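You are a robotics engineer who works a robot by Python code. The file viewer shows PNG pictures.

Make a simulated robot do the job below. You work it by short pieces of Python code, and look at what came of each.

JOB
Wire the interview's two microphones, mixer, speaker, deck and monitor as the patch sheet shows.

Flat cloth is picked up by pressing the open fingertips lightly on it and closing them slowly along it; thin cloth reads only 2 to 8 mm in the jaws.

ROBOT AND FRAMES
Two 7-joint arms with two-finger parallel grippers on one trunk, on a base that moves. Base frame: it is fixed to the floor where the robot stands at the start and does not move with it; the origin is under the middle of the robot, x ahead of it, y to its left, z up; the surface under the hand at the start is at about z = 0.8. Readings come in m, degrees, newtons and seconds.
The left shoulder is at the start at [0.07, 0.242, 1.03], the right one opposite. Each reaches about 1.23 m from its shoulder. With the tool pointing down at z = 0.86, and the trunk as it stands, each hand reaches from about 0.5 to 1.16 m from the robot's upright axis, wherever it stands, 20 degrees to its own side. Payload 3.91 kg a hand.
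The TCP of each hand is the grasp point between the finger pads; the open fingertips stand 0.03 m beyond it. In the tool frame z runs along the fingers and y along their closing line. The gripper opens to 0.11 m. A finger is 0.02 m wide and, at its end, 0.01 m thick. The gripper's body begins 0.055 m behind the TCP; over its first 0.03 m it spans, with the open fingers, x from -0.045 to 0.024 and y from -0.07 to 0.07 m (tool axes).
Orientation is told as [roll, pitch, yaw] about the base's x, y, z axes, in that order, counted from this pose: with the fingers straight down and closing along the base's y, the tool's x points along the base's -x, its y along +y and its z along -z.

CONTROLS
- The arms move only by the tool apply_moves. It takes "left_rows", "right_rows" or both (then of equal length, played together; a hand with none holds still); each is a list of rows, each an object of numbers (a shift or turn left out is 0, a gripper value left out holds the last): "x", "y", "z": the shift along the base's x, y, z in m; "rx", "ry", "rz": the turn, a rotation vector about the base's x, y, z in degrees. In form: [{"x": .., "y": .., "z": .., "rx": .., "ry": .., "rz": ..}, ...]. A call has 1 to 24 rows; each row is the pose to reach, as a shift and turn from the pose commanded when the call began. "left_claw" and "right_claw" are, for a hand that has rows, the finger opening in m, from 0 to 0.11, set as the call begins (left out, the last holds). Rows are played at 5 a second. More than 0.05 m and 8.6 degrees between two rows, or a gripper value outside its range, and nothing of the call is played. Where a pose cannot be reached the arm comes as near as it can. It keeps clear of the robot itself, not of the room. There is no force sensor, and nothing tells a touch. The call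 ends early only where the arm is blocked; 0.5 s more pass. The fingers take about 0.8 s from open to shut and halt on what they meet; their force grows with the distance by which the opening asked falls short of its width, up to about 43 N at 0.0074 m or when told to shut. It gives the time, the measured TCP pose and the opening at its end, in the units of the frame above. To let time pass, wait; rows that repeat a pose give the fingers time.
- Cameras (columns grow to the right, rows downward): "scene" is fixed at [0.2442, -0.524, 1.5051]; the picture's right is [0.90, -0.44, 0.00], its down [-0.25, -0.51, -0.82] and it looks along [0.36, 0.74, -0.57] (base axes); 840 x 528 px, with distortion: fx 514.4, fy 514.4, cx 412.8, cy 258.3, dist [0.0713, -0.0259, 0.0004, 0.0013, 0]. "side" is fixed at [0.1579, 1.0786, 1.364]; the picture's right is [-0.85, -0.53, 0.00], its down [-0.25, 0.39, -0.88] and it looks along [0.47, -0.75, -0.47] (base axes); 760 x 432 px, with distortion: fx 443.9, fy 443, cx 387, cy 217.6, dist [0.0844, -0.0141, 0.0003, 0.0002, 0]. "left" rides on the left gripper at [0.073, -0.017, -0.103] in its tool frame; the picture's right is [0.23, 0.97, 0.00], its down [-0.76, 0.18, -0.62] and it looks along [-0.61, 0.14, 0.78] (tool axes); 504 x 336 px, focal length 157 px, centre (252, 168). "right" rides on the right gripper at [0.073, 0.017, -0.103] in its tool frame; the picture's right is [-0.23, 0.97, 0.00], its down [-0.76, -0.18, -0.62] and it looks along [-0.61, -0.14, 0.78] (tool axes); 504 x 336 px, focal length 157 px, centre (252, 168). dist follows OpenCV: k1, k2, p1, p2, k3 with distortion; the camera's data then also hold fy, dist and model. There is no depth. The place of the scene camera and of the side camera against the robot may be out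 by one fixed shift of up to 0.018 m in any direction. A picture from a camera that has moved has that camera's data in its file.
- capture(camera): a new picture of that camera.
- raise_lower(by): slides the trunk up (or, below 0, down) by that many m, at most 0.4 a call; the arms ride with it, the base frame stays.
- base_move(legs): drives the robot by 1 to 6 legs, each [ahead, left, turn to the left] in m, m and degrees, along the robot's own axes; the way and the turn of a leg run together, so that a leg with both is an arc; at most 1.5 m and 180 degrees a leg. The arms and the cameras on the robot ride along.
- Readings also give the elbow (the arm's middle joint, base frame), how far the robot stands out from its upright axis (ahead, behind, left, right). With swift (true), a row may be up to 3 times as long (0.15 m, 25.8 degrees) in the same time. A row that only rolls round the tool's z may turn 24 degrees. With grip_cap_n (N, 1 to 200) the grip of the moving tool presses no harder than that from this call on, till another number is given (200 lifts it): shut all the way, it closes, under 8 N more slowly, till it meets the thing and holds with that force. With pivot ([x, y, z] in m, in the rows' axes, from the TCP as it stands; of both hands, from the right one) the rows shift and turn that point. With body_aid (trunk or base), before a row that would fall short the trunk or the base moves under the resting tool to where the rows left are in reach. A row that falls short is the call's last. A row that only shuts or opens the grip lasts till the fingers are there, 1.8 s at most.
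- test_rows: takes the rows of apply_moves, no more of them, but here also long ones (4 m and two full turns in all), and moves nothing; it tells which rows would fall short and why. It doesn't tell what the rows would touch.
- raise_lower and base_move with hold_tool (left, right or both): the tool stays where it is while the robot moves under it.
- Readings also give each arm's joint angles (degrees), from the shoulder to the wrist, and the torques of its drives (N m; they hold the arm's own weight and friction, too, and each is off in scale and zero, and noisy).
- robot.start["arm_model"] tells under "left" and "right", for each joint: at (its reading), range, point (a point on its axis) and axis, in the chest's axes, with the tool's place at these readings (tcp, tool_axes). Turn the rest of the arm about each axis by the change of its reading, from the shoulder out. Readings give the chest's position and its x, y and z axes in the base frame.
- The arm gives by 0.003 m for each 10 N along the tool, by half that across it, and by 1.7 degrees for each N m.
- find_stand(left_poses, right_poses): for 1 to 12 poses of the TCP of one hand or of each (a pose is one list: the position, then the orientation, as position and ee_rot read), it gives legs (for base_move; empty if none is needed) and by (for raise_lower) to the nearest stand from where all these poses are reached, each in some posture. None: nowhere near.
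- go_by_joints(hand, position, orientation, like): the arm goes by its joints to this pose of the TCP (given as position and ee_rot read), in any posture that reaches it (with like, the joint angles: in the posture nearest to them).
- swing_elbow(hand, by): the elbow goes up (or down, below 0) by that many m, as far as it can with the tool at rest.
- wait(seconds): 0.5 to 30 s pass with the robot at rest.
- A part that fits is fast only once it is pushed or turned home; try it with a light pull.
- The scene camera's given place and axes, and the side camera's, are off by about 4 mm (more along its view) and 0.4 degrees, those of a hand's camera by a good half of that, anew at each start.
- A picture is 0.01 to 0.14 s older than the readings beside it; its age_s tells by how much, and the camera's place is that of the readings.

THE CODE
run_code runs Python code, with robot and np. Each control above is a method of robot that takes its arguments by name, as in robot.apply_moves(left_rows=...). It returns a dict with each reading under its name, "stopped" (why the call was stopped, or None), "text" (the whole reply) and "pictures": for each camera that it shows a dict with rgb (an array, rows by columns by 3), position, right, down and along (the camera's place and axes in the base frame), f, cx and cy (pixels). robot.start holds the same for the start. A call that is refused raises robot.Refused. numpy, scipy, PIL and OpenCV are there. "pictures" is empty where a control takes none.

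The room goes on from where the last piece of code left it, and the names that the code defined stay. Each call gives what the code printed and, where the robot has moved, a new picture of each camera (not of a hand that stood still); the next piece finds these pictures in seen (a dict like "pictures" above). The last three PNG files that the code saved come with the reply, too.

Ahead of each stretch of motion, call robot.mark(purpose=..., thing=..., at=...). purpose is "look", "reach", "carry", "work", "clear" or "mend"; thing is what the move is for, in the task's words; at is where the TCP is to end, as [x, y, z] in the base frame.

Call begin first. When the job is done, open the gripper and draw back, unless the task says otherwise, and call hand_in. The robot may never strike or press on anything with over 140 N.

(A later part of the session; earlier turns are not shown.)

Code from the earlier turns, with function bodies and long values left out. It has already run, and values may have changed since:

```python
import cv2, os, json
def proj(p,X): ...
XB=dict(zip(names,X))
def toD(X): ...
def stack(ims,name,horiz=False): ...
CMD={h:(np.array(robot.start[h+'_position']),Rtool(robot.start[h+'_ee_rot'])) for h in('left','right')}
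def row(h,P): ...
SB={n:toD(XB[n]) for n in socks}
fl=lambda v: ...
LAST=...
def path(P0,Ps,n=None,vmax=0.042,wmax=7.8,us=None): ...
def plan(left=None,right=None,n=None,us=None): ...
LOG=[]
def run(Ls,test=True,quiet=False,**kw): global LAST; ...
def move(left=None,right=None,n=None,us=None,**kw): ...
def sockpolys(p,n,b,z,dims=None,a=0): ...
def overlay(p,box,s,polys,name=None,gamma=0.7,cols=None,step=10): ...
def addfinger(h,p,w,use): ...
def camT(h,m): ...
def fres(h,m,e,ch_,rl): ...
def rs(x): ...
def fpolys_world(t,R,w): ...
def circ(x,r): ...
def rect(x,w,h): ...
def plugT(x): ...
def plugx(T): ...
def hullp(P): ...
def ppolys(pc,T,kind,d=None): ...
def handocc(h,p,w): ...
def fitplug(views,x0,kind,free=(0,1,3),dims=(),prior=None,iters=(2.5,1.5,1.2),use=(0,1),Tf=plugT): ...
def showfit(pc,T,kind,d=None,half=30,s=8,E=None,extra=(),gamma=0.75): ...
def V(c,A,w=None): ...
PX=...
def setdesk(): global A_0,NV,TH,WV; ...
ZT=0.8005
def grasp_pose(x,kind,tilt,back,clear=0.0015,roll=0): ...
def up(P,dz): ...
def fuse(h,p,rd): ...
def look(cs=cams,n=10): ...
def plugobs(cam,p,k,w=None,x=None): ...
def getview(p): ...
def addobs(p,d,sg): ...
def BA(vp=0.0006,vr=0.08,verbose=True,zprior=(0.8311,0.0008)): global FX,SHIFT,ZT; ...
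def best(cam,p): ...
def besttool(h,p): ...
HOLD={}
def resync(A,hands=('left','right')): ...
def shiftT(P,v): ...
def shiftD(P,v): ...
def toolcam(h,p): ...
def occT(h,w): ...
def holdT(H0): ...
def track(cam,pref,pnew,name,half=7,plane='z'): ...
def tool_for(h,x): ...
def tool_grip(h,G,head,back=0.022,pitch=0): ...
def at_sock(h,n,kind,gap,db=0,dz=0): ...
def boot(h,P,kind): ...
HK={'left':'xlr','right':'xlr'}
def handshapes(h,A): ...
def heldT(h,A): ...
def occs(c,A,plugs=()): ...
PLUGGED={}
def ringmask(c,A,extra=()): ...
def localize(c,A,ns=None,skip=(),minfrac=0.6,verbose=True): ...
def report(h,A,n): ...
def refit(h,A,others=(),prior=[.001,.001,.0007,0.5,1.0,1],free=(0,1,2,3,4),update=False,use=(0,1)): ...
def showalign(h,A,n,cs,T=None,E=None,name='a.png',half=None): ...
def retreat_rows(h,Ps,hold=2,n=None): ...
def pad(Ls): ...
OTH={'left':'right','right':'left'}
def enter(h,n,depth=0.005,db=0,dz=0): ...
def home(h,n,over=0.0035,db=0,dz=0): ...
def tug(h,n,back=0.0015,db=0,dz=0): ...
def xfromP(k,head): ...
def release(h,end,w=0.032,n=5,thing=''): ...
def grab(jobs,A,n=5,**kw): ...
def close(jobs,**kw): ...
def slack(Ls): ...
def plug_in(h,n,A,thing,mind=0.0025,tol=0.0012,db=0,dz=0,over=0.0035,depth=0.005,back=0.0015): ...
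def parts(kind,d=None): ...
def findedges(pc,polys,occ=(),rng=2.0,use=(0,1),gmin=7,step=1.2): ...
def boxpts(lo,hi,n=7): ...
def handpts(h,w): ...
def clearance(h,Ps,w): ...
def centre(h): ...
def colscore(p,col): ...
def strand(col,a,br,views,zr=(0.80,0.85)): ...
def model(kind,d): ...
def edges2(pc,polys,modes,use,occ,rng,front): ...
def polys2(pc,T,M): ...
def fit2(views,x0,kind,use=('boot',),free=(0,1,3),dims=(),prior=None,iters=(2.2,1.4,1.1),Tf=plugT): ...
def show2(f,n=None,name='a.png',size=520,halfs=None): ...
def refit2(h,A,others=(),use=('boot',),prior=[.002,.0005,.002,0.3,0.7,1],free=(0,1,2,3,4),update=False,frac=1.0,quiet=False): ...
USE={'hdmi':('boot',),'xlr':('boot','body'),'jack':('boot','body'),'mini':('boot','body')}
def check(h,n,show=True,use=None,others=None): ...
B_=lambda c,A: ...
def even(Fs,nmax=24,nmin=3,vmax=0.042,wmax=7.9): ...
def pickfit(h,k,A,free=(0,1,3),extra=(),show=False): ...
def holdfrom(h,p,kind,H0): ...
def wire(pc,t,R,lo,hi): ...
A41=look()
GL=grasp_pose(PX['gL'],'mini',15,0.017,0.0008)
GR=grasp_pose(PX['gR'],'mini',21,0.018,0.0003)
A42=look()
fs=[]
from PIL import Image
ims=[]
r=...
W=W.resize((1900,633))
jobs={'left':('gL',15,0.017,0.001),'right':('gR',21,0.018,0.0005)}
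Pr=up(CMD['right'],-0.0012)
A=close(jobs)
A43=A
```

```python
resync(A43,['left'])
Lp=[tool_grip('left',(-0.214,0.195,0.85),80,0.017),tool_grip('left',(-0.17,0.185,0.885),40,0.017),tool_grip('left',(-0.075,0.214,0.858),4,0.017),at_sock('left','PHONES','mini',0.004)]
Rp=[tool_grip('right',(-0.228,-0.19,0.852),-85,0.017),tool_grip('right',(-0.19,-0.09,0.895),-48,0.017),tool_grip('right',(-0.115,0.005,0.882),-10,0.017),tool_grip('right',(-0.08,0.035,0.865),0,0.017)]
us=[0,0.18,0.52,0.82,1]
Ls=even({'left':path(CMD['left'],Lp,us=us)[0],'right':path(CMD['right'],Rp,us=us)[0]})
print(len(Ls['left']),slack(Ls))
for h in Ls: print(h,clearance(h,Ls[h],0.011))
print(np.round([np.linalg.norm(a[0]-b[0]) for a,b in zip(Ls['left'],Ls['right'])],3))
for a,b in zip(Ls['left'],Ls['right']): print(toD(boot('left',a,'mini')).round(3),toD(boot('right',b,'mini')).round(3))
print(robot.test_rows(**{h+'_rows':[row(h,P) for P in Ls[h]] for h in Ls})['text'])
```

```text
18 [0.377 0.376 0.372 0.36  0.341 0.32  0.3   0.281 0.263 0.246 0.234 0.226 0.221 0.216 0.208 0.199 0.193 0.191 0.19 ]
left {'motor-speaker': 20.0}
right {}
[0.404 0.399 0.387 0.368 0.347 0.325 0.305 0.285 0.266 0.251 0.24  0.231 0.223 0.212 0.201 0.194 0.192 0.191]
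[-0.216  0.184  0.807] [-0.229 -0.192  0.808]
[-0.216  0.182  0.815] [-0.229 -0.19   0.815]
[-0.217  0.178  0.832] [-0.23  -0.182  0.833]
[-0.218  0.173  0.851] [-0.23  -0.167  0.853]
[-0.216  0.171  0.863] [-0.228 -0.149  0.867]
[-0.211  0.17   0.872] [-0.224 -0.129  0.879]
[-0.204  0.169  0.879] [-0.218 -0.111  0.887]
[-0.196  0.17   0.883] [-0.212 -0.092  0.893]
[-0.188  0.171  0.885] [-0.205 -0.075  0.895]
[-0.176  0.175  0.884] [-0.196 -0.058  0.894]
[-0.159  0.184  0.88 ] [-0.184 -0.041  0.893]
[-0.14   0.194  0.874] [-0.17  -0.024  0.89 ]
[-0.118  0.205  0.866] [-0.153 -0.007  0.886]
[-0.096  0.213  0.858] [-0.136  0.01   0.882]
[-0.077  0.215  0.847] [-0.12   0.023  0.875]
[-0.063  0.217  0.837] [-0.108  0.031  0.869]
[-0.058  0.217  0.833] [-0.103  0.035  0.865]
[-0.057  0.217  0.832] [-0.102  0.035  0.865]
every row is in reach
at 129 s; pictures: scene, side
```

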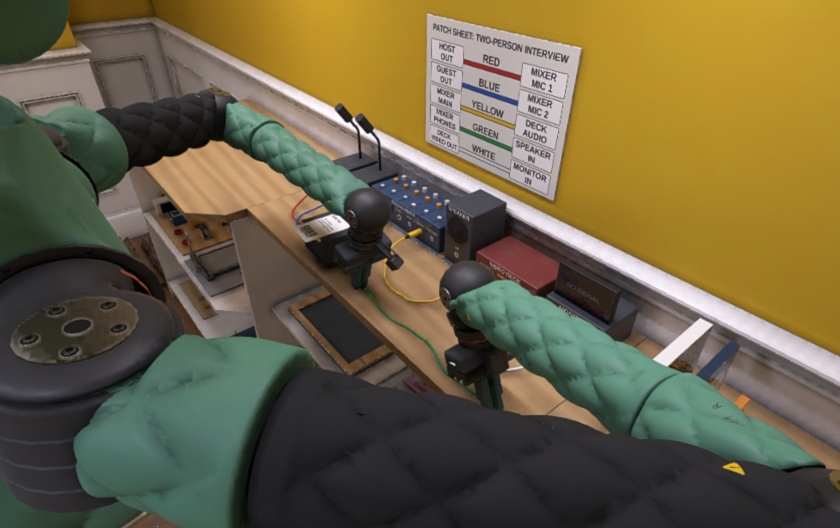

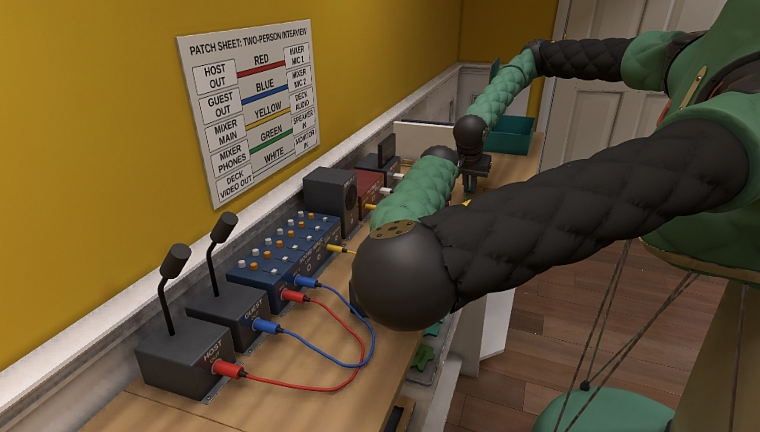

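```python
from scipy.spatial.distance import cdist
def handgap(Ls,w=0.011):
    PL=np.vstack(list(handpts('left',w).values())); PR=np.vstack(list(handpts('right',w).values()))
    return np.round([cdist(a[0]+PL@a[1].T,b[0]+PR@b[1].T).min() for a,b in zip(Ls['left'],Ls['right'])],3)
g=handgap(Ls); print(g)
if g.min()>0.03:
    robot.mark(purpose='carry',thing='green cable to MIXER PHONES',at=fl(Lp[-1][0]))
    run(Ls)
    A,e=check('left','PHONES'); A44=A
```

```text
[0.134 0.13  0.115 0.092 0.069 0.05  0.038 0.031 0.031 0.038 0.054 0.076 0.095 0.091 0.083 0.076 0.073 0.072]
t 133.6 stopped None
 left tcpD [-0.0429  0.2163  0.8593] err(mm) [-1.  -1.1  1.7] roterr [-0.5 -0.   0. ] w 0.0103 q [  84   48  -99  115 -114   74 -109] elb [-0.32  0.66  1.14]
 right tcpD [-0.0906  0.0344  0.8909] err(mm) [-1.  -0.5  1. ] roterr [ 0.5 -0.1 -0.1] w 0.0103 q [  91   31 -104  118 -118   77  -88] elb [-0.23 -0.45  1.19]
 chest [0.0177, 0.0461, 1.1872]
left tip - socket (a,b,z) mm [-4.09 -0.06  1.25] head,pitch,roll [ 0.06 -0.1  -0.47]
left ('right',) ('boot', 'body') dx [0.02 0.25 0.28] [0.45 1.72] rms 0.33 sd [0.22 0.22 0.39 0.78 1.42] tip [ -4.08 217.48 834.51]
   torques [41.17, 1.13, 18.24, 1.59, -0.15, 0.22, 0.08] w 0.0103
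at 134 s; pictures: scene, right, left, side, a.png
```

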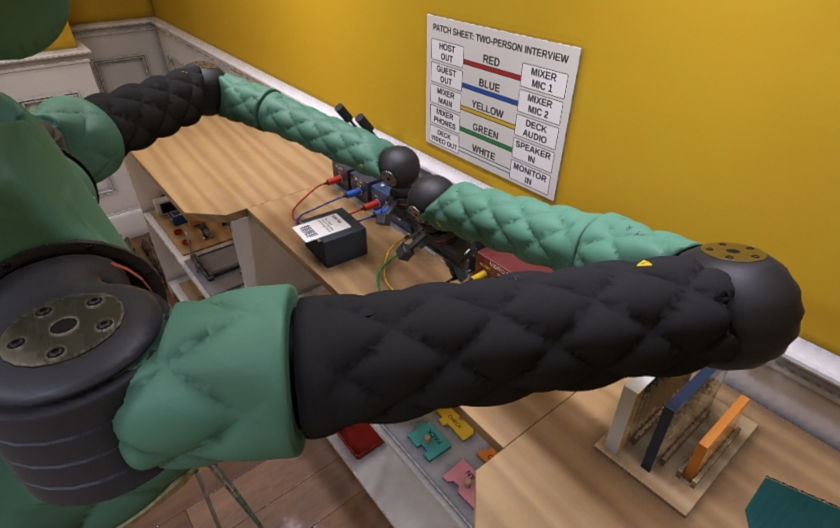

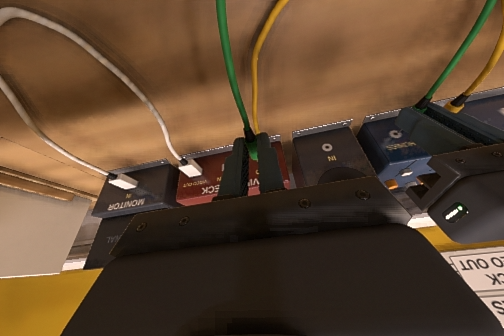

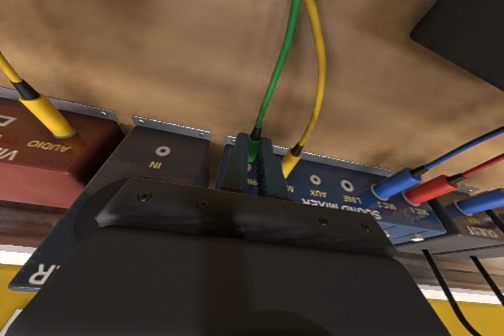

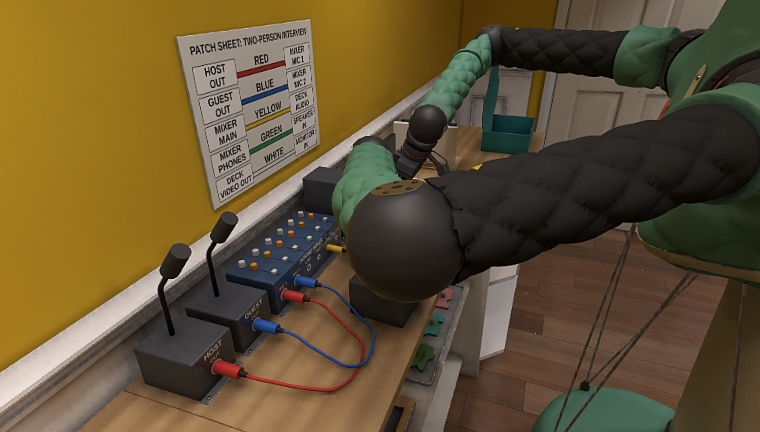

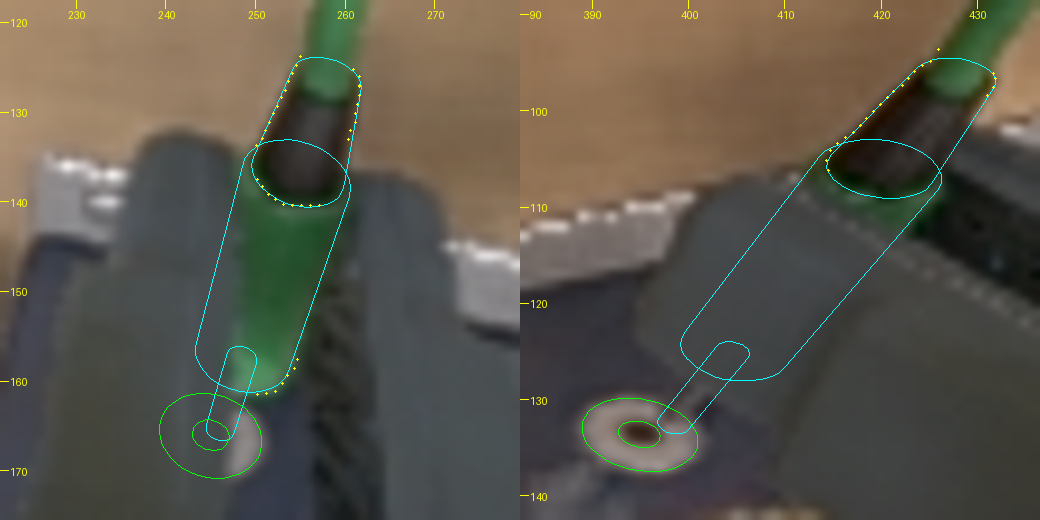

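```python
A=look(['left','right'],20); localize('left',A); localize('right',A); A45=A
report('left',A,'PHONES'); print(SB['PHONES'])
def noseview(h,A,Ts,n,half=11,size=640,name='n.png'):
    o=OTH[h]; pc=best(o,A[o]); ims=[]
    c=proj(pc,Ts[0][0]+Ts[0][1][:,0]*0.009).round().astype(int).ravel(); box=(c[0]-half,c[1]-half,c[0]+half,c[1]+half); s=size/(2*half)
    ims.append(overlay(pc,box,s,[],gamma=0.6))
    for T in Ts:
        po=list(polys2(pc,T,model(HK[h],{}) if False else model(HK[h],fd)).values()); ex=sockpolys(pc,n,SB[n][1],SB[n][2])
        ims.append(overlay(pc,box,s,po+ex,gamma=0.6,cols=[(0,255,255)]*3+[(0,255,0)]*2))
    return stack(ims,name,True)
f0=refit2('left',A,('right',),use=('boot','body'),prior=[.002,.0005,.002,0.3,0.5,1]); fd=f0['d']
f1=refit2('left',A,('right',),use=('boot','body','nose'),prior=[.002,.0005,.002,0.3,0.5,1])
f2=refit2('left',A,('right',),use=('boot',),free=(0,1,2))
noseview('left',A,[heldT('left',A),f1['T']],'PHONES')
```

```text
left d [0.2  0.46 0.02] [ 0.02 -0.01 -0.  ] {'LINE': [-0.1, 0.0], 'AUX': [0.1, 0.0], 'SPK': [0.0, 0.0]}
right d [ 0.19 -0.04  0.23] [-0.   -0.02 -0.  ] {'PHONES': [-0.0, -0.1], 'SPK': [0.0, 0.0]}
left tip - socket (a,b,z) mm [-4.09 -0.06  1.25] head,pitch,roll [ 0.06 -0.1  -0.47]
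[0.    0.217 0.832]
left ('right',) ('boot', 'body') dx [0.01 0.25 0.29] [0.46 1.74] rms 0.33 sd [0.22 0.22 0.39 0.78 1.41] tip [ -4.09 217.49 834.54]
left ('right',) ('boot', 'body', 'nose') dx [ 0.04  0.18 -0.23] [ 0.17 -0.11] rms 0.3 sd [0.21 0.16 0.2  0.42 0.45] tip [ -4.05 217.24 832.92]
left ('right',) ('boot',) dx [-0.03  0.08 -0.13] [0. 0.] rms 0.14 sd [0.21 0.12 0.18] tip [ -4.12 217.04 833.09]
at 134 s; pictures: n.png
```

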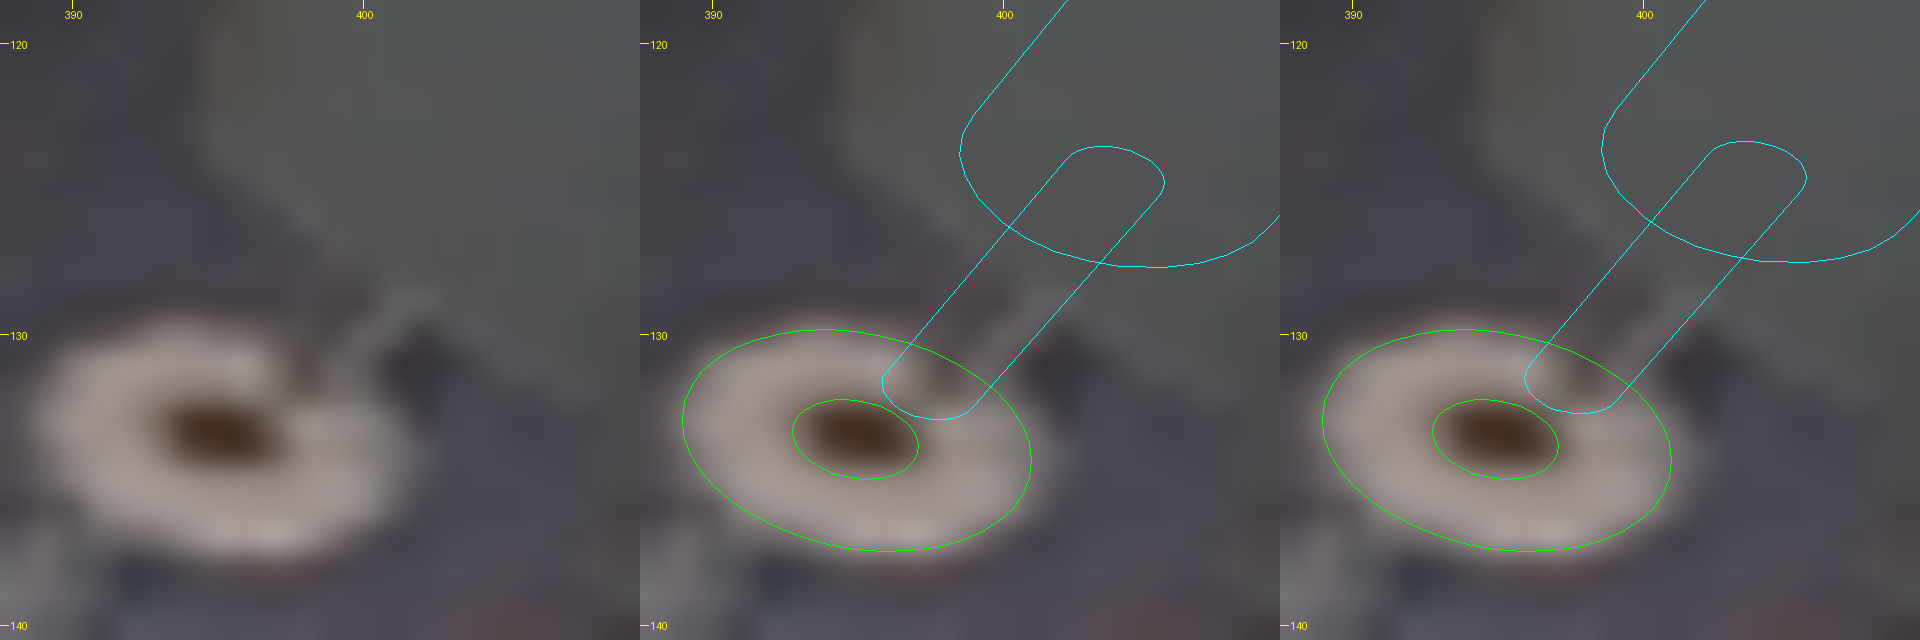

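```python
HOLD['left']=holdT(HOLD['left'])([0,0.00013,-0.00018,0.1,-0.05,0])
report('left',A45,'PHONES')
USE['mini']=('boot',)
A,ok=plug_in('left','PHONES',A45,'green plug into MIXER PHONES',depth=0.005,mind=0.002); A46=A; print(ok)
```

```text
left tip - socket (a,b,z) mm [-4.09  0.13  1.04] head,pitch,roll [ 0.16 -0.15 -0.47]
left tip - socket (a,b,z) mm [ 5.04 -0.27 -0.15] head,pitch,roll [ 0.1  -0.36  0.13]
left ('right',) ('boot',) dx [-0.03  0.01  0.03] [-0.01 -0.01] rms 0.14 sd [0.23 0.14 0.23 0.29 0.49] tip [  5.02 216.75 831.84]
   torques [40.74, 1.76, 18.15, 0.05, -0.72, 0.2, -0.03] w 0.0103
left tip - socket (a,b,z) mm [13.96 -0.32 -0.2 ] head,pitch,roll [-0.03 -0.41  0.14]
left ('right',) ('boot',) dx [-0.12 -0.01  0.14] [-0.   -0.03] rms 0.19 sd [0.26 0.15 0.26 0.29 0.49] tip [ 13.84 216.69 831.9 ]
   torques [43.65, 2.62, 19.48, -3.75, -2.07, -0.19, 0.15] w 0.0103
left tip - socket (a,b,z) mm [13.92 -0.29 -0.09] head,pitch,roll [0.01 0.18 0.13]
left ('right',) ('boot',) dx [-0.13  0.06  0.1 ] [-0.01  0.01] rms 0.24 sd [0.28 0.15 0.28 0.29 0.49] tip [ 13.79 216.78 831.98]
   torques [38.53, 2.68, 17.23, 2.54, 0.36, 0.68, 0.1] w 0.0103
fast
True
at 138 s; pictures: scene, left, side, a.png
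```

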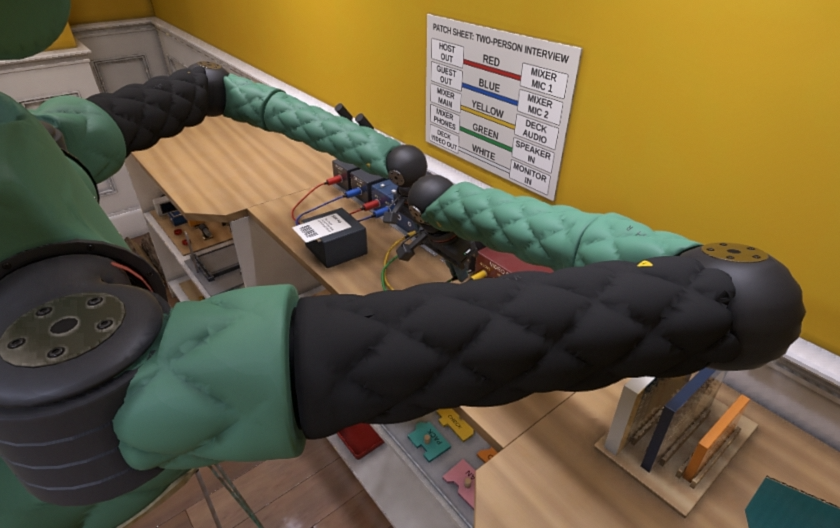

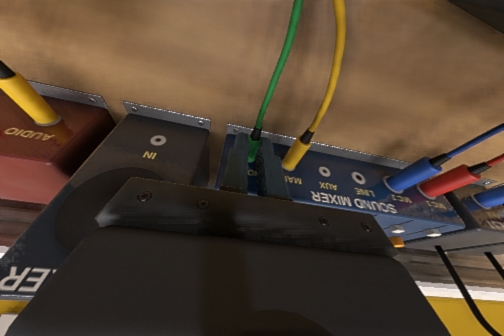

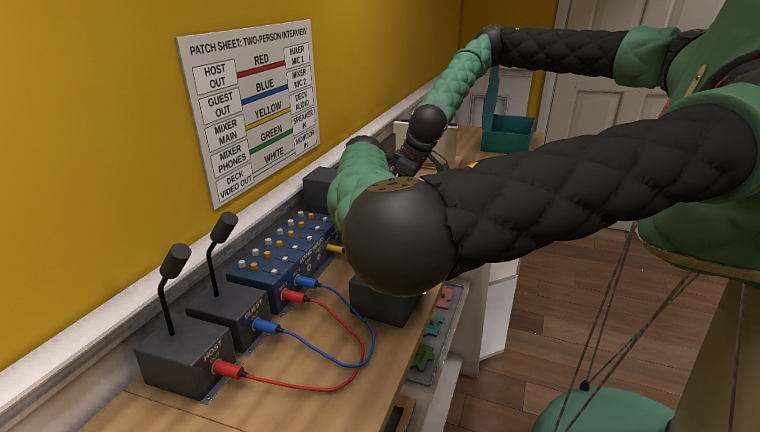

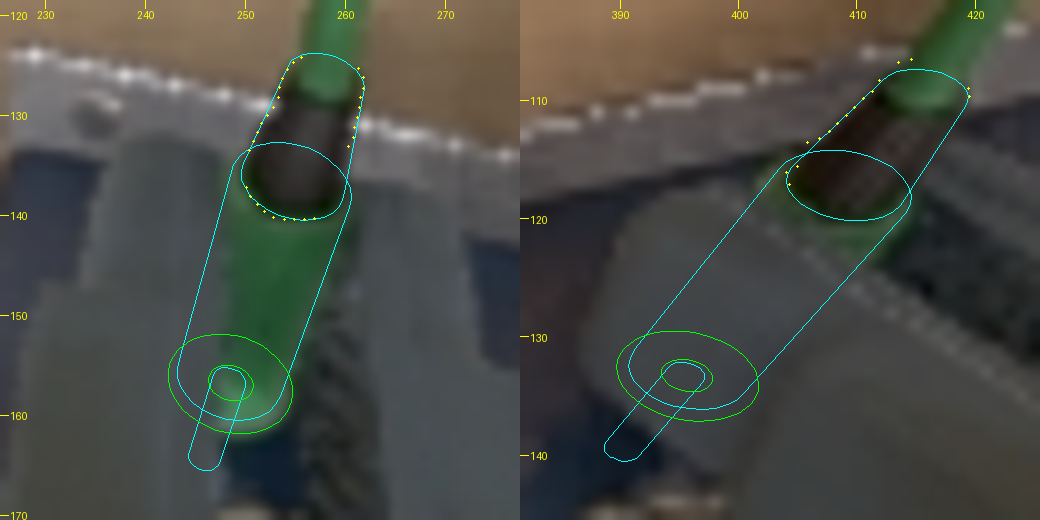

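```python
P0_=shiftD(CMD['left'],[0.0015,0,0])
Lend=tool_grip('left',(-0.07,0.312,0.872),0,0.017)
LL=retreat_rows('left',[shiftT(P0_,[0,0,-0.028]),tool_grip('left',(-0.05,0.262,0.872),0,0.017),Lend],n=7)
resync(A46,['right'])
Rend=at_sock('right','SPK','mini',0.004)
RR=[CMD['right']]*4+plan(right=[tool_grip('right',(-0.065,0.10,0.855),0,0.017),tool_grip('right',(-0.048,0.127,0.836),0,0.017),Rend],n=7,us={'right':[0,0.5,0.8,1]})['right']
Ls=pad({'left':LL,'right':RR}); print(len(Ls['left']),handgap(Ls,0.02))
print(clearance('left',Ls['left'],0.021),clearance('right',Ls['right']+[at_sock('right','SPK','mini',-0.014)],0.011))
for a,b in zip(Ls['left'],Ls['right']): print(toD(a[0]+a[1][:,2]*0.03).round(3),toD(b[0]+b[1][:,2]*0.03).round(3))
print(robot.test_rows(**{h+'_rows':[row(h,P) for P in Ls[h]] for h in Ls})['text'])
# where the socket will be in the left picture
tc=toolcam('left',A46['left']); X=Lend[1].T@(XB['SPK']-Lend[0]); print(proj(tc,X))
for n in ('LINE','AUX'): print(n,proj(tc,Lend[1].T@(XB[n]-Lend[0])))
```

```text
11 [0.075 0.075 0.075 0.075 0.085 0.09  0.089 0.086 0.075 0.074 0.074]
{'finger-mixer': 8.0, 'rail-speaker': 16.5, 'motor-speaker': 12.8} {'finger-speaker': 6.4, 'motor-speaker': 7.6}
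[-0.018  0.217  0.829] [-0.078  0.034  0.863]
[-0.018  0.217  0.829] [-0.078  0.034  0.863]
[-0.018  0.217  0.835] [-0.078  0.034  0.863]
[-0.023  0.217  0.855] [-0.078  0.034  0.863]
[-0.035  0.233  0.865] [-0.078  0.039  0.863]
[-0.049  0.263  0.869] [-0.075  0.063  0.861]
[-0.06   0.288  0.869] [-0.068  0.089  0.855]
[-0.068  0.308  0.869] [-0.059  0.112  0.846]
[-0.069  0.312  0.869] [-0.046  0.127  0.833]
[-0.069  0.312  0.869] [-0.036  0.129  0.829]
[-0.069  0.312  0.869] [-0.034  0.129  0.829]
every row is in reach
[102.1889 132.4507]
LINE [265.2856 162.9302]
AUX [236.6129 157.5823]
at 138 s; pictures: scene, side
```

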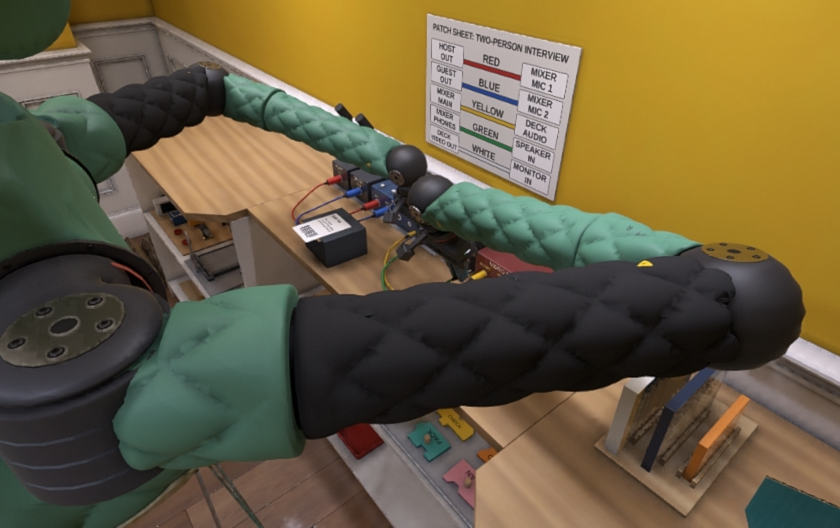

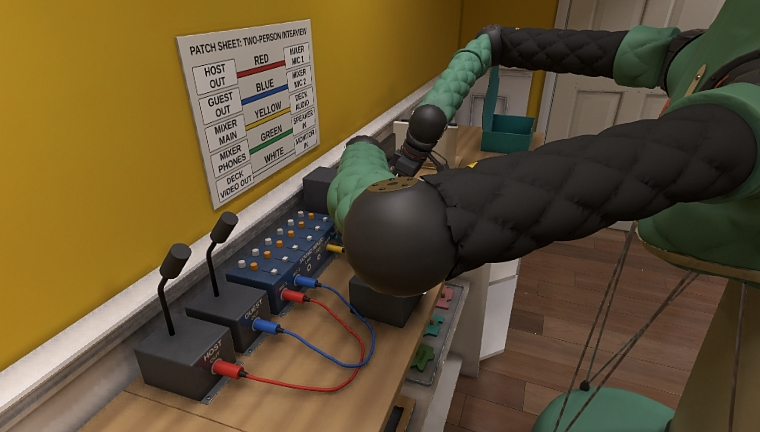

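```python
robot.mark(purpose='carry',thing='green cable to SPEAKER IN',at=fl(Rend[0]))
run(Ls,left_claw=0.021)
PLUGGED['PHONES']='mini'; HK['left']=None
A=look(['left','right'],20); localize('left',A); localize('right',A); A47=A
report('right',A,'SPK'); print(SB['SPK'])
f0=refit2('right',A,('left',),use=('boot','body'),prior=[.002,.0005,.002,0.3,0.5,1]); fd=f0['d']
f1=refit2('right',A,('left',),use=('boot','body','nose'),prior=[.002,.0005,.002,0.3,0.5,1])
f2=refit2('right',A,('left',),use=('boot',),free=(0,1,2))
f3=refit2('right',A,('left',),use=('boot','nose'),prior=[.002,.0005,.002,0.3,0.5,1])
show2(f3,'SPK')
noseview('right',A,[heldT('right',A),f3['T']],'SPK')
```

```text
t 140.6 stopped None
 left tcpD [-0.0781  0.3108  0.8969] err(mm) [-1.2 -1.5 -1. ] roterr [ 0.3  0.3 -0. ] w 0.0215 q [  86   59  -98  120 -111   75 -115] elb [-0.4   0.73  1.17]
 right tcpD [-0.0457  0.13    0.8568] err(mm) [-1.   1.  -0.1] roterr [-0.   0.2 -0.2] w 0.0103 q [  88   20 -104  106 -118   76  -89] elb [-0.19 -0.36  1.16]
 chest [0.0179, 0.0469, 1.1893]
left d [0.27 0.47 0.01] [ 0.02 -0.01  0.04] {'SPK': [0.1, 0.1]}
right d [ 0.52 -0.04  0.2 ] [-0.02 -0.03  0.  ] {'LINE': [0.0, 0.0], 'AUX': [-0.0, -0.0], 'VIN': [0.0, 0.0]}
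right tip - socket (a,b,z) mm [-4.47  1.13  0.36] head,pitch,roll [-0.12 -0.16 -0.06]
[0.     0.1291 0.832 ]
right ('left',) ('boot', 'body') dx [ 0.78 -0.02 -0.54] [-0.07  0.42] rms 0.27 sd [0.3  0.15 0.26 0.3  0.68] tip [ -3.68 130.17 832.02]
right ('left',) ('boot', 'body', 'nose') dx [ 0.94 -0.01 -0.61] [0.03 0.42] rms 0.33 sd [0.32 0.14 0.24 0.27 0.55] tip [ -3.53 130.24 831.96]
right ('left',) ('boot',) dx [ 0.75 -0.01 -0.67] [0. 0.] rms 0.28 sd [0.29 0.14 0.22] tip [ -3.72 130.22 831.64]
right ('left',) ('boot', 'nose') dx [ 0.99  0.11 -0.78] [ 0.46 -0.11] rms 0.35 sd [0.33 0.21 0.24 0.59 0.44] tip [ -3.48 130.61 831.47]
at 141 s; pictures: scene, right, left, side, a.png, n.png
```

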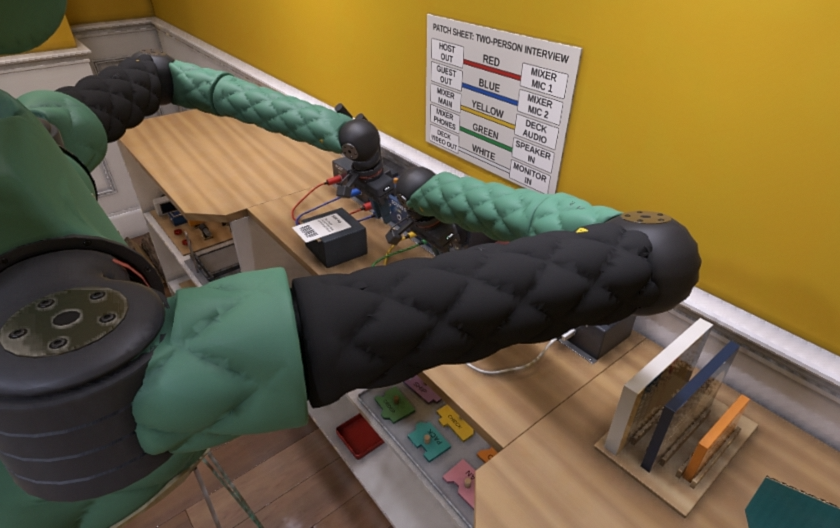

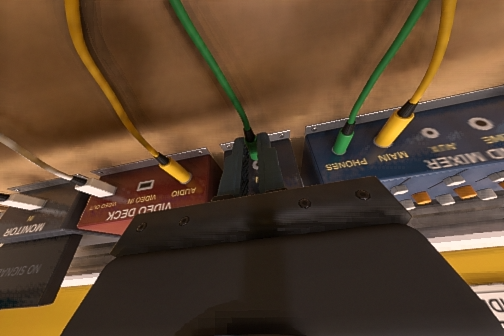

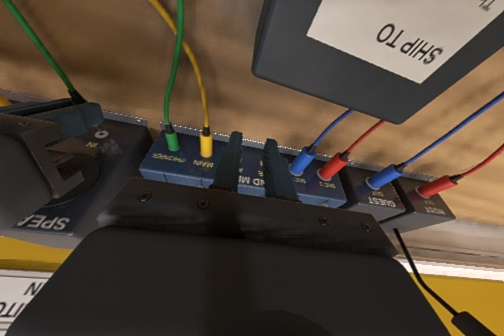

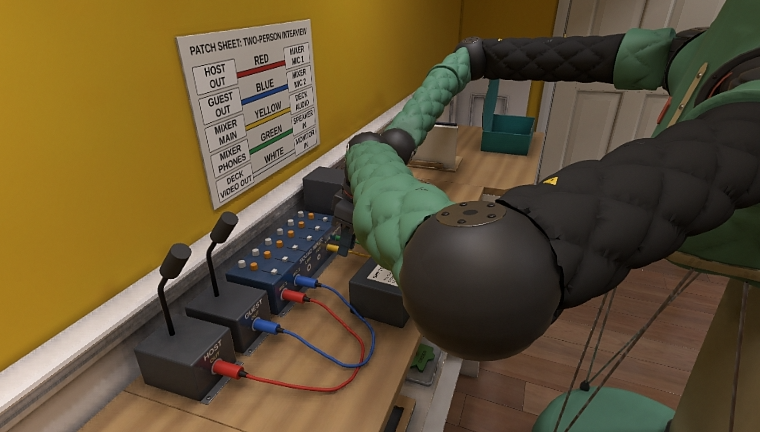

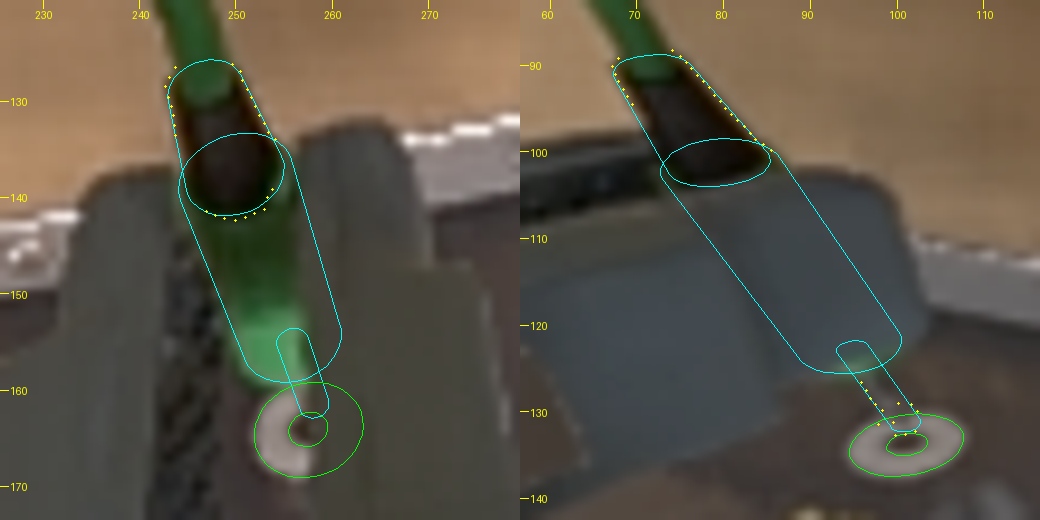

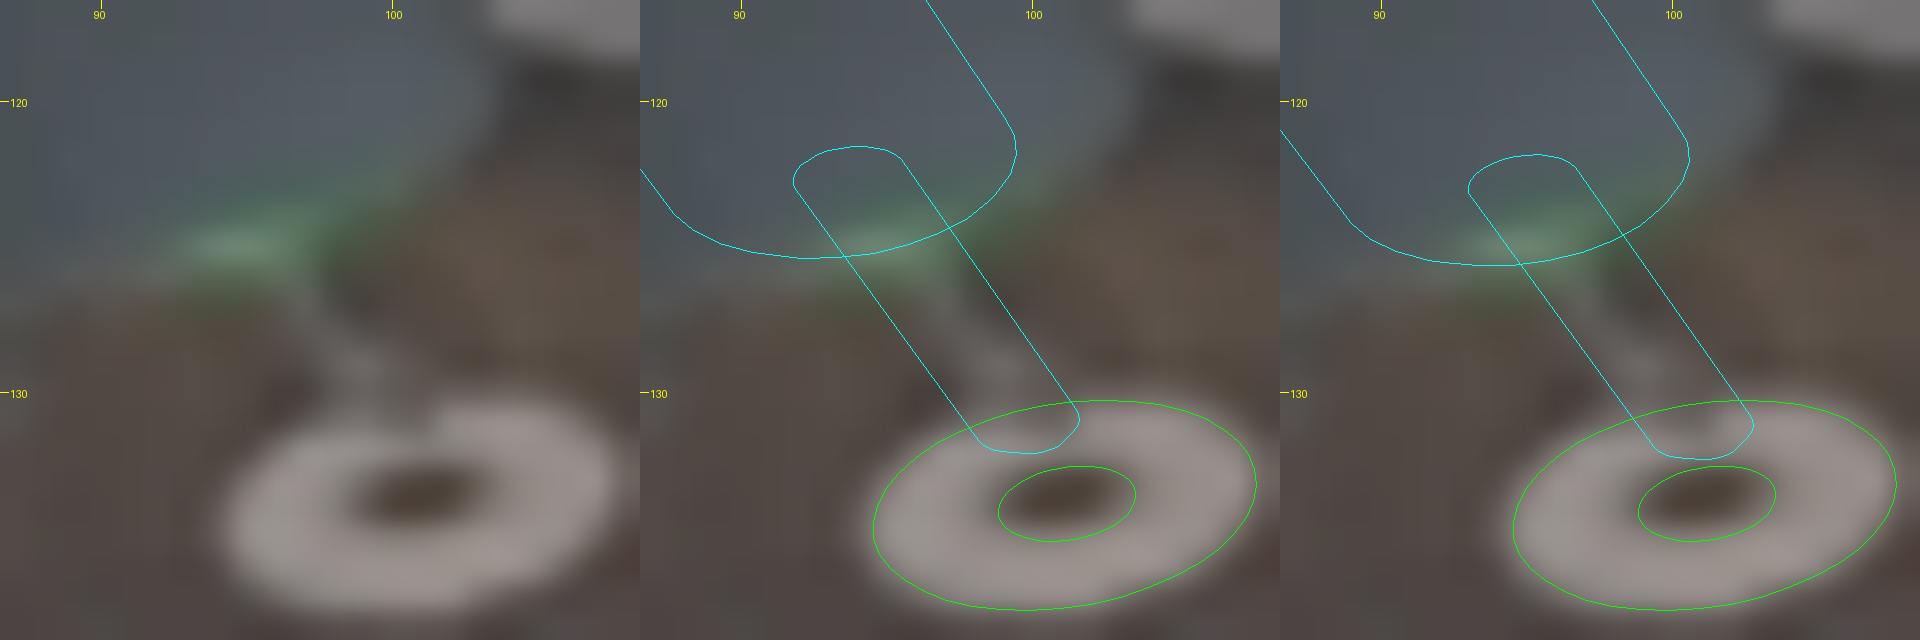

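```python
HOLD['right']=holdT(HOLD['right'])([0.0004,0,-0.00035,0,0,0])
report('right',A47,'SPK')
A,ok=plug_in('right','SPK',A47,'green plug into SPEAKER IN',depth=0.005,mind=0.002); A48=A; print(ok)
```

```text
right tip - socket (a,b,z) mm [-4.07  1.12  0.01] head,pitch,roll [-0.12 -0.16 -0.06]
no rings left
right tip - socket (a,b,z) mm [ 4.56 -0.32 -0.09] head,pitch,roll [ 0.35 -0.21 -0.11]
right ('left',) ('boot',) dx [-0.37  0.08 -0.8 ] [-0.   0.1] rms 0.21 sd [0.29 0.15 0.24 0.29 0.52] tip [  4.19 128.85 831.12]
   torques [43.98, -5.9, 31.07, 2.86, -0.56, -1.91, 0.02] w 0.0103
no rings left
right tip - socket (a,b,z) mm [13.55 -0.18  0.08] head,pitch,roll [ 0.28 -0.53 -0.25]
right ('left',) ('boot',) dx [-0.53  0.11 -0.71] [-0.    0.09] rms 0.21 sd [0.32 0.15 0.26 0.29 0.52] tip [ 13.02 129.03 831.39]
   torques [49.54, -2.02, 34.09, -3.64, -2.67, -1.46, 0.01] w 0.0103
no rings left
right tip - socket (a,b,z) mm [13.56 -0.2   0.14] head,pitch,roll [ 0.2  -0.05 -0.24]
right ('left',) ('boot',) dx [-0.37  0.09 -0.57] [-0.02  0.07] rms 0.32 sd [0.38 0.16 0.3  0.3  0.51] tip [ 13.19 128.98 831.57]
   torques [44.65, -7.58, 31.29, 5.35, 0.14, -1.75, -0.18] w 0.0103
fast
True
at 145 s; pictures: scene, right, side, a.png
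```

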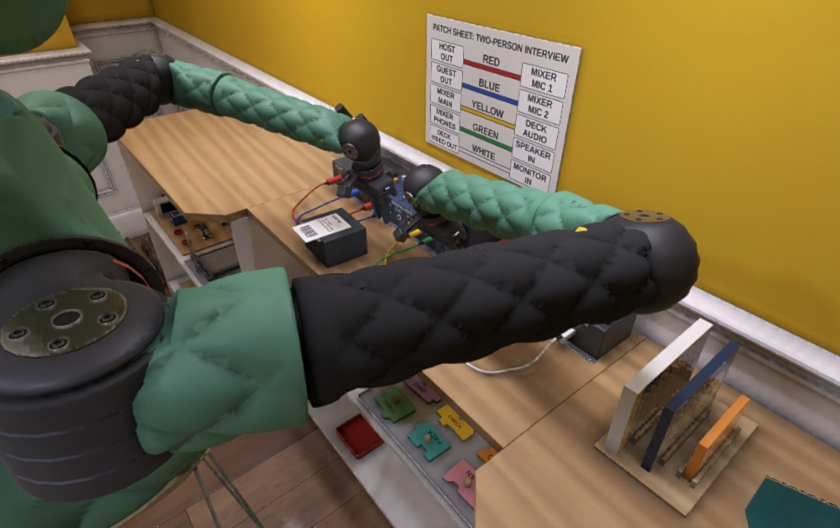

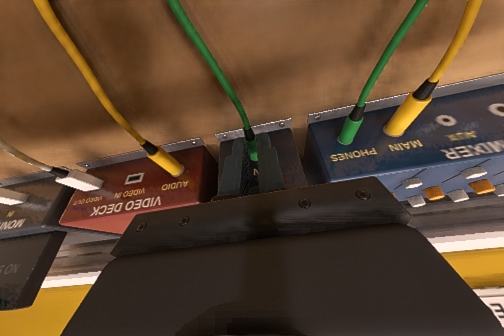

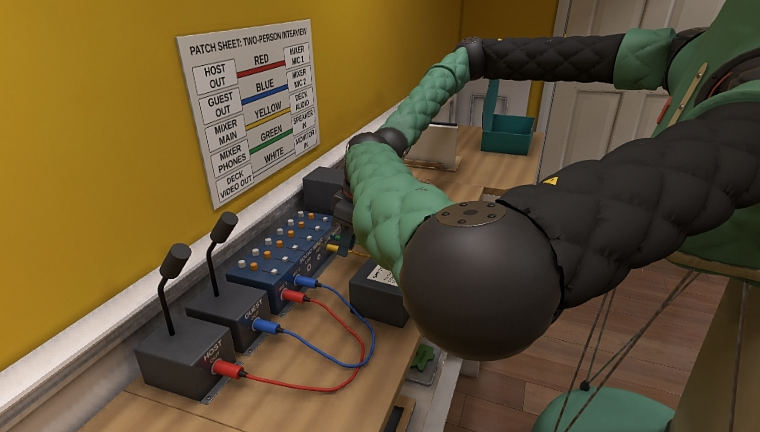

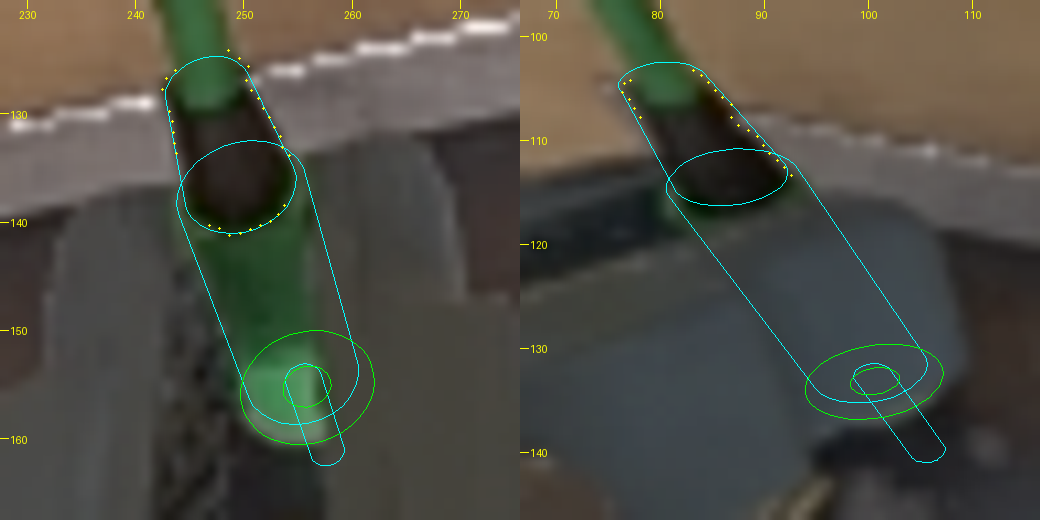

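```python
A=look(['left','right'],24); localize('right',A); A49=A
# the left hand stood still: carry over its pose by aligning the background of the two pictures
def shift_between(p,q,box):
    a=cv2.cvtColor(p['rgb'].astype(np.float32),cv2.COLOR_RGB2GRAY); b=cv2.cvtColor(q['rgb'].astype(np.float32),cv2.COLOR_RGB2GRAY)
    m=np.zeros(a.shape,np.uint8); m[box[1]:box[3],box[0]:box[2]]=255
    W=np.eye(2,3,dtype=np.float32); cc,W=cv2.findTransformECC(a,b,W,cv2.MOTION_TRANSLATION,(3,100,1e-6),m,1); return round(cc,3),W[:,2].round(2)
for bx in [(115,115,220,185),(290,140,460,215),(15,205,85,240)]: print('left bg',bx,shift_between(A47['left'],A['left'],bx))
print('own boot',shift_between(A47['right'],A['right'],(240,124,258,146)))
print(best('left',A47['left'])['position'],best('left',A['left'])['position'])
ims=[]
for B in (A43,A47,A):
    pc=toolcam('right',B['right']); ims.append(overlay(pc,(232,120,272,168),15,list(polys2(pc,HOLD['right'],model('mini',fd)).values()),gamma=0.6,cols=[(0,255,255)]*3))
stack(ims,'own.png',True)
ims=[]
for B in (A44,A46):
    pc=toolcam('left',B['left']); ims.append(overlay(pc,(232,120,272,168),15,list(polys2(pc,HOLD['left'],model('mini',fd)).values()),gamma=0.6,cols=[(0,255,255)]*3))
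stack(ims,'ownL.png',True)
```

```text
right d [ 0.1  -0.18  0.47] [-0.02 -0.02 -0.01] {'AUX': [0.0, 0.0], 'VIN': [-0.0, 0.0]}
left bg (115, 115, 220, 185) (0.981, array([-0.34, -0.05], dtype=float32))
left bg (290, 140, 460, 215) (0.997, array([ 0.08, -0.06], dtype=float32))
left bg (15, 205, 85, 240) (0.752, array([-1.03,  0.29], dtype=float32))
own boot (0.903, array([-0.14, -0.65], dtype=float32))
[0.544  0.4166 0.977 ] [0.5452 0.4171 0.9771]
at 145 s; pictures: own.png, ownL.png
```

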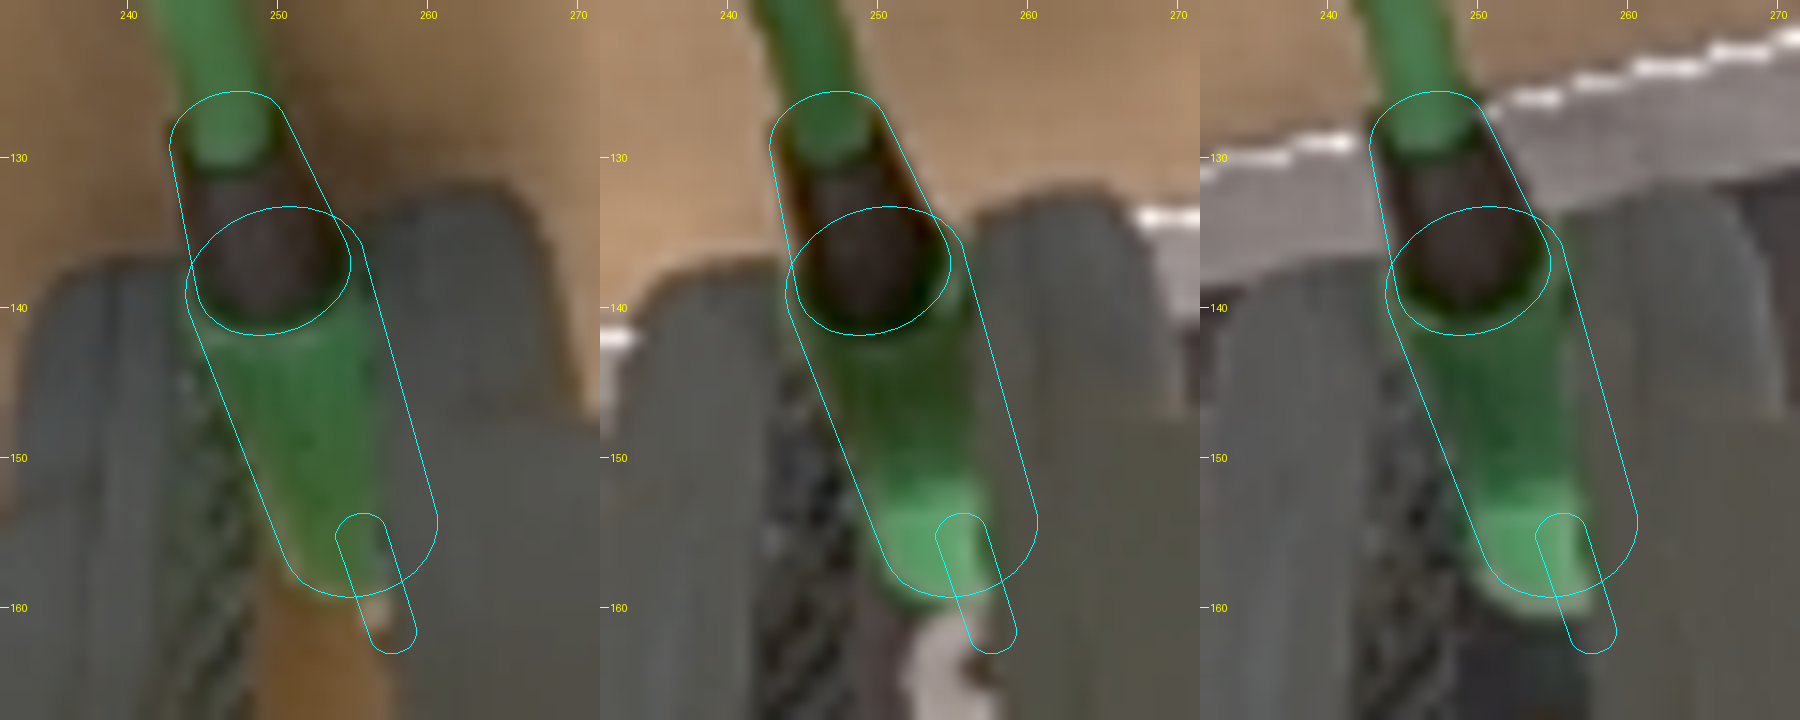

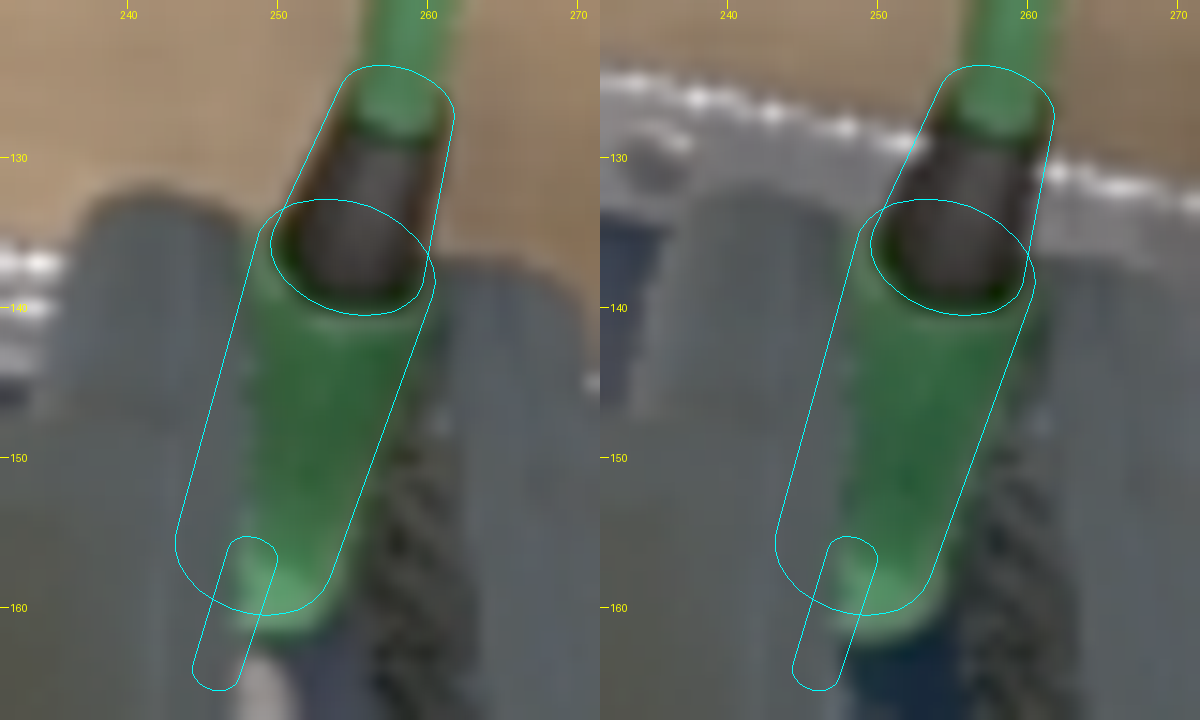

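```python
A=A49
pl=dict(A['left']); pcl=best('left',A47['left']); pcl=dict(pcl); pcl['rgb']=A['left']['rgb']
pcr=best('right',A['right'])
for n in ('SPK','PHONES','MAIN','AUDIO'):
    k='mini' if n in('SPK','PHONES') else 'jack'
    x0=[0,SB[n][1],SB[n][2],0,0,0]
    for nm,v in (('right',[(pcr,occs('right',A))]),('left',[(pcl,occs('left',A))]),('both',[(pcr,occs('right',A)),(pcl,occs('left',A))])):
        for free in ((0,),(0,1,2)) if nm=='both' else ((0,),):
            try:
                f=fit2(v,x0,k,use=('boot',),free=free); print(n,nm,free,((f['x'][:3]-np.array(x0[:3]))*1e3).round(2),round(f['rms'],2),f['sd'].round(2))
            except Exception as ex: print(n,nm,'fail',type(ex).__name__)
    if n=='SPK': show2(f,n,name='s1.png')
    if n=='PHONES': show2(f,n,name='s2.png')
```

```text
SPK right (0,) [-1.55  0.    0.  ] 0.29 [0.23]
SPK left (0,) [-1.4  0.   0. ] 0.26 [0.34]
SPK both (0,) [-1.47  0.    0.  ] 0.29 [0.19]
SPK both (0, 1, 2) [-1.26 -0.25 -0.21] 0.23 [0.31 0.15 0.24]
PHONES right (0,) [0.2 0.  0. ] 0.28 [0.18]
PHONES left (0,) [-0.64  0.    0.  ] 0.46 [0.32]
PHONES both (0,) [-0.03  0.    0.  ] 0.4 [0.18]
PHONES both (0, 1, 2) [-0.57 -0.46  0.45] 0.26 [0.2  0.1  0.14]
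MAIN right (0,) [1.54 0.   0.  ] 0.69 [0.13]
MAIN left (0,) [1.6 0.  0. ] 0.48 [0.37]
MAIN both (0,) [1.57 0.   0.  ] 0.62 [0.13]
MAIN both (0, 1, 2) [ 0.97 -0.66 -0.15] 0.28 [0.15 0.13 0.12]
AUDIO right (0,) [0.69 0.   0.  ] 0.62 [0.21]
AUDIO left fail ValueError
AUDIO both (0,) [0.69 0.   0.  ] 0.62 [0.21]
AUDIO both (0, 1, 2) [ 0.31  0.41 -0.4 ] 0.28 [1.41 1.59 1.44]
at 145 s; pictures: s1.png, s2.png
```

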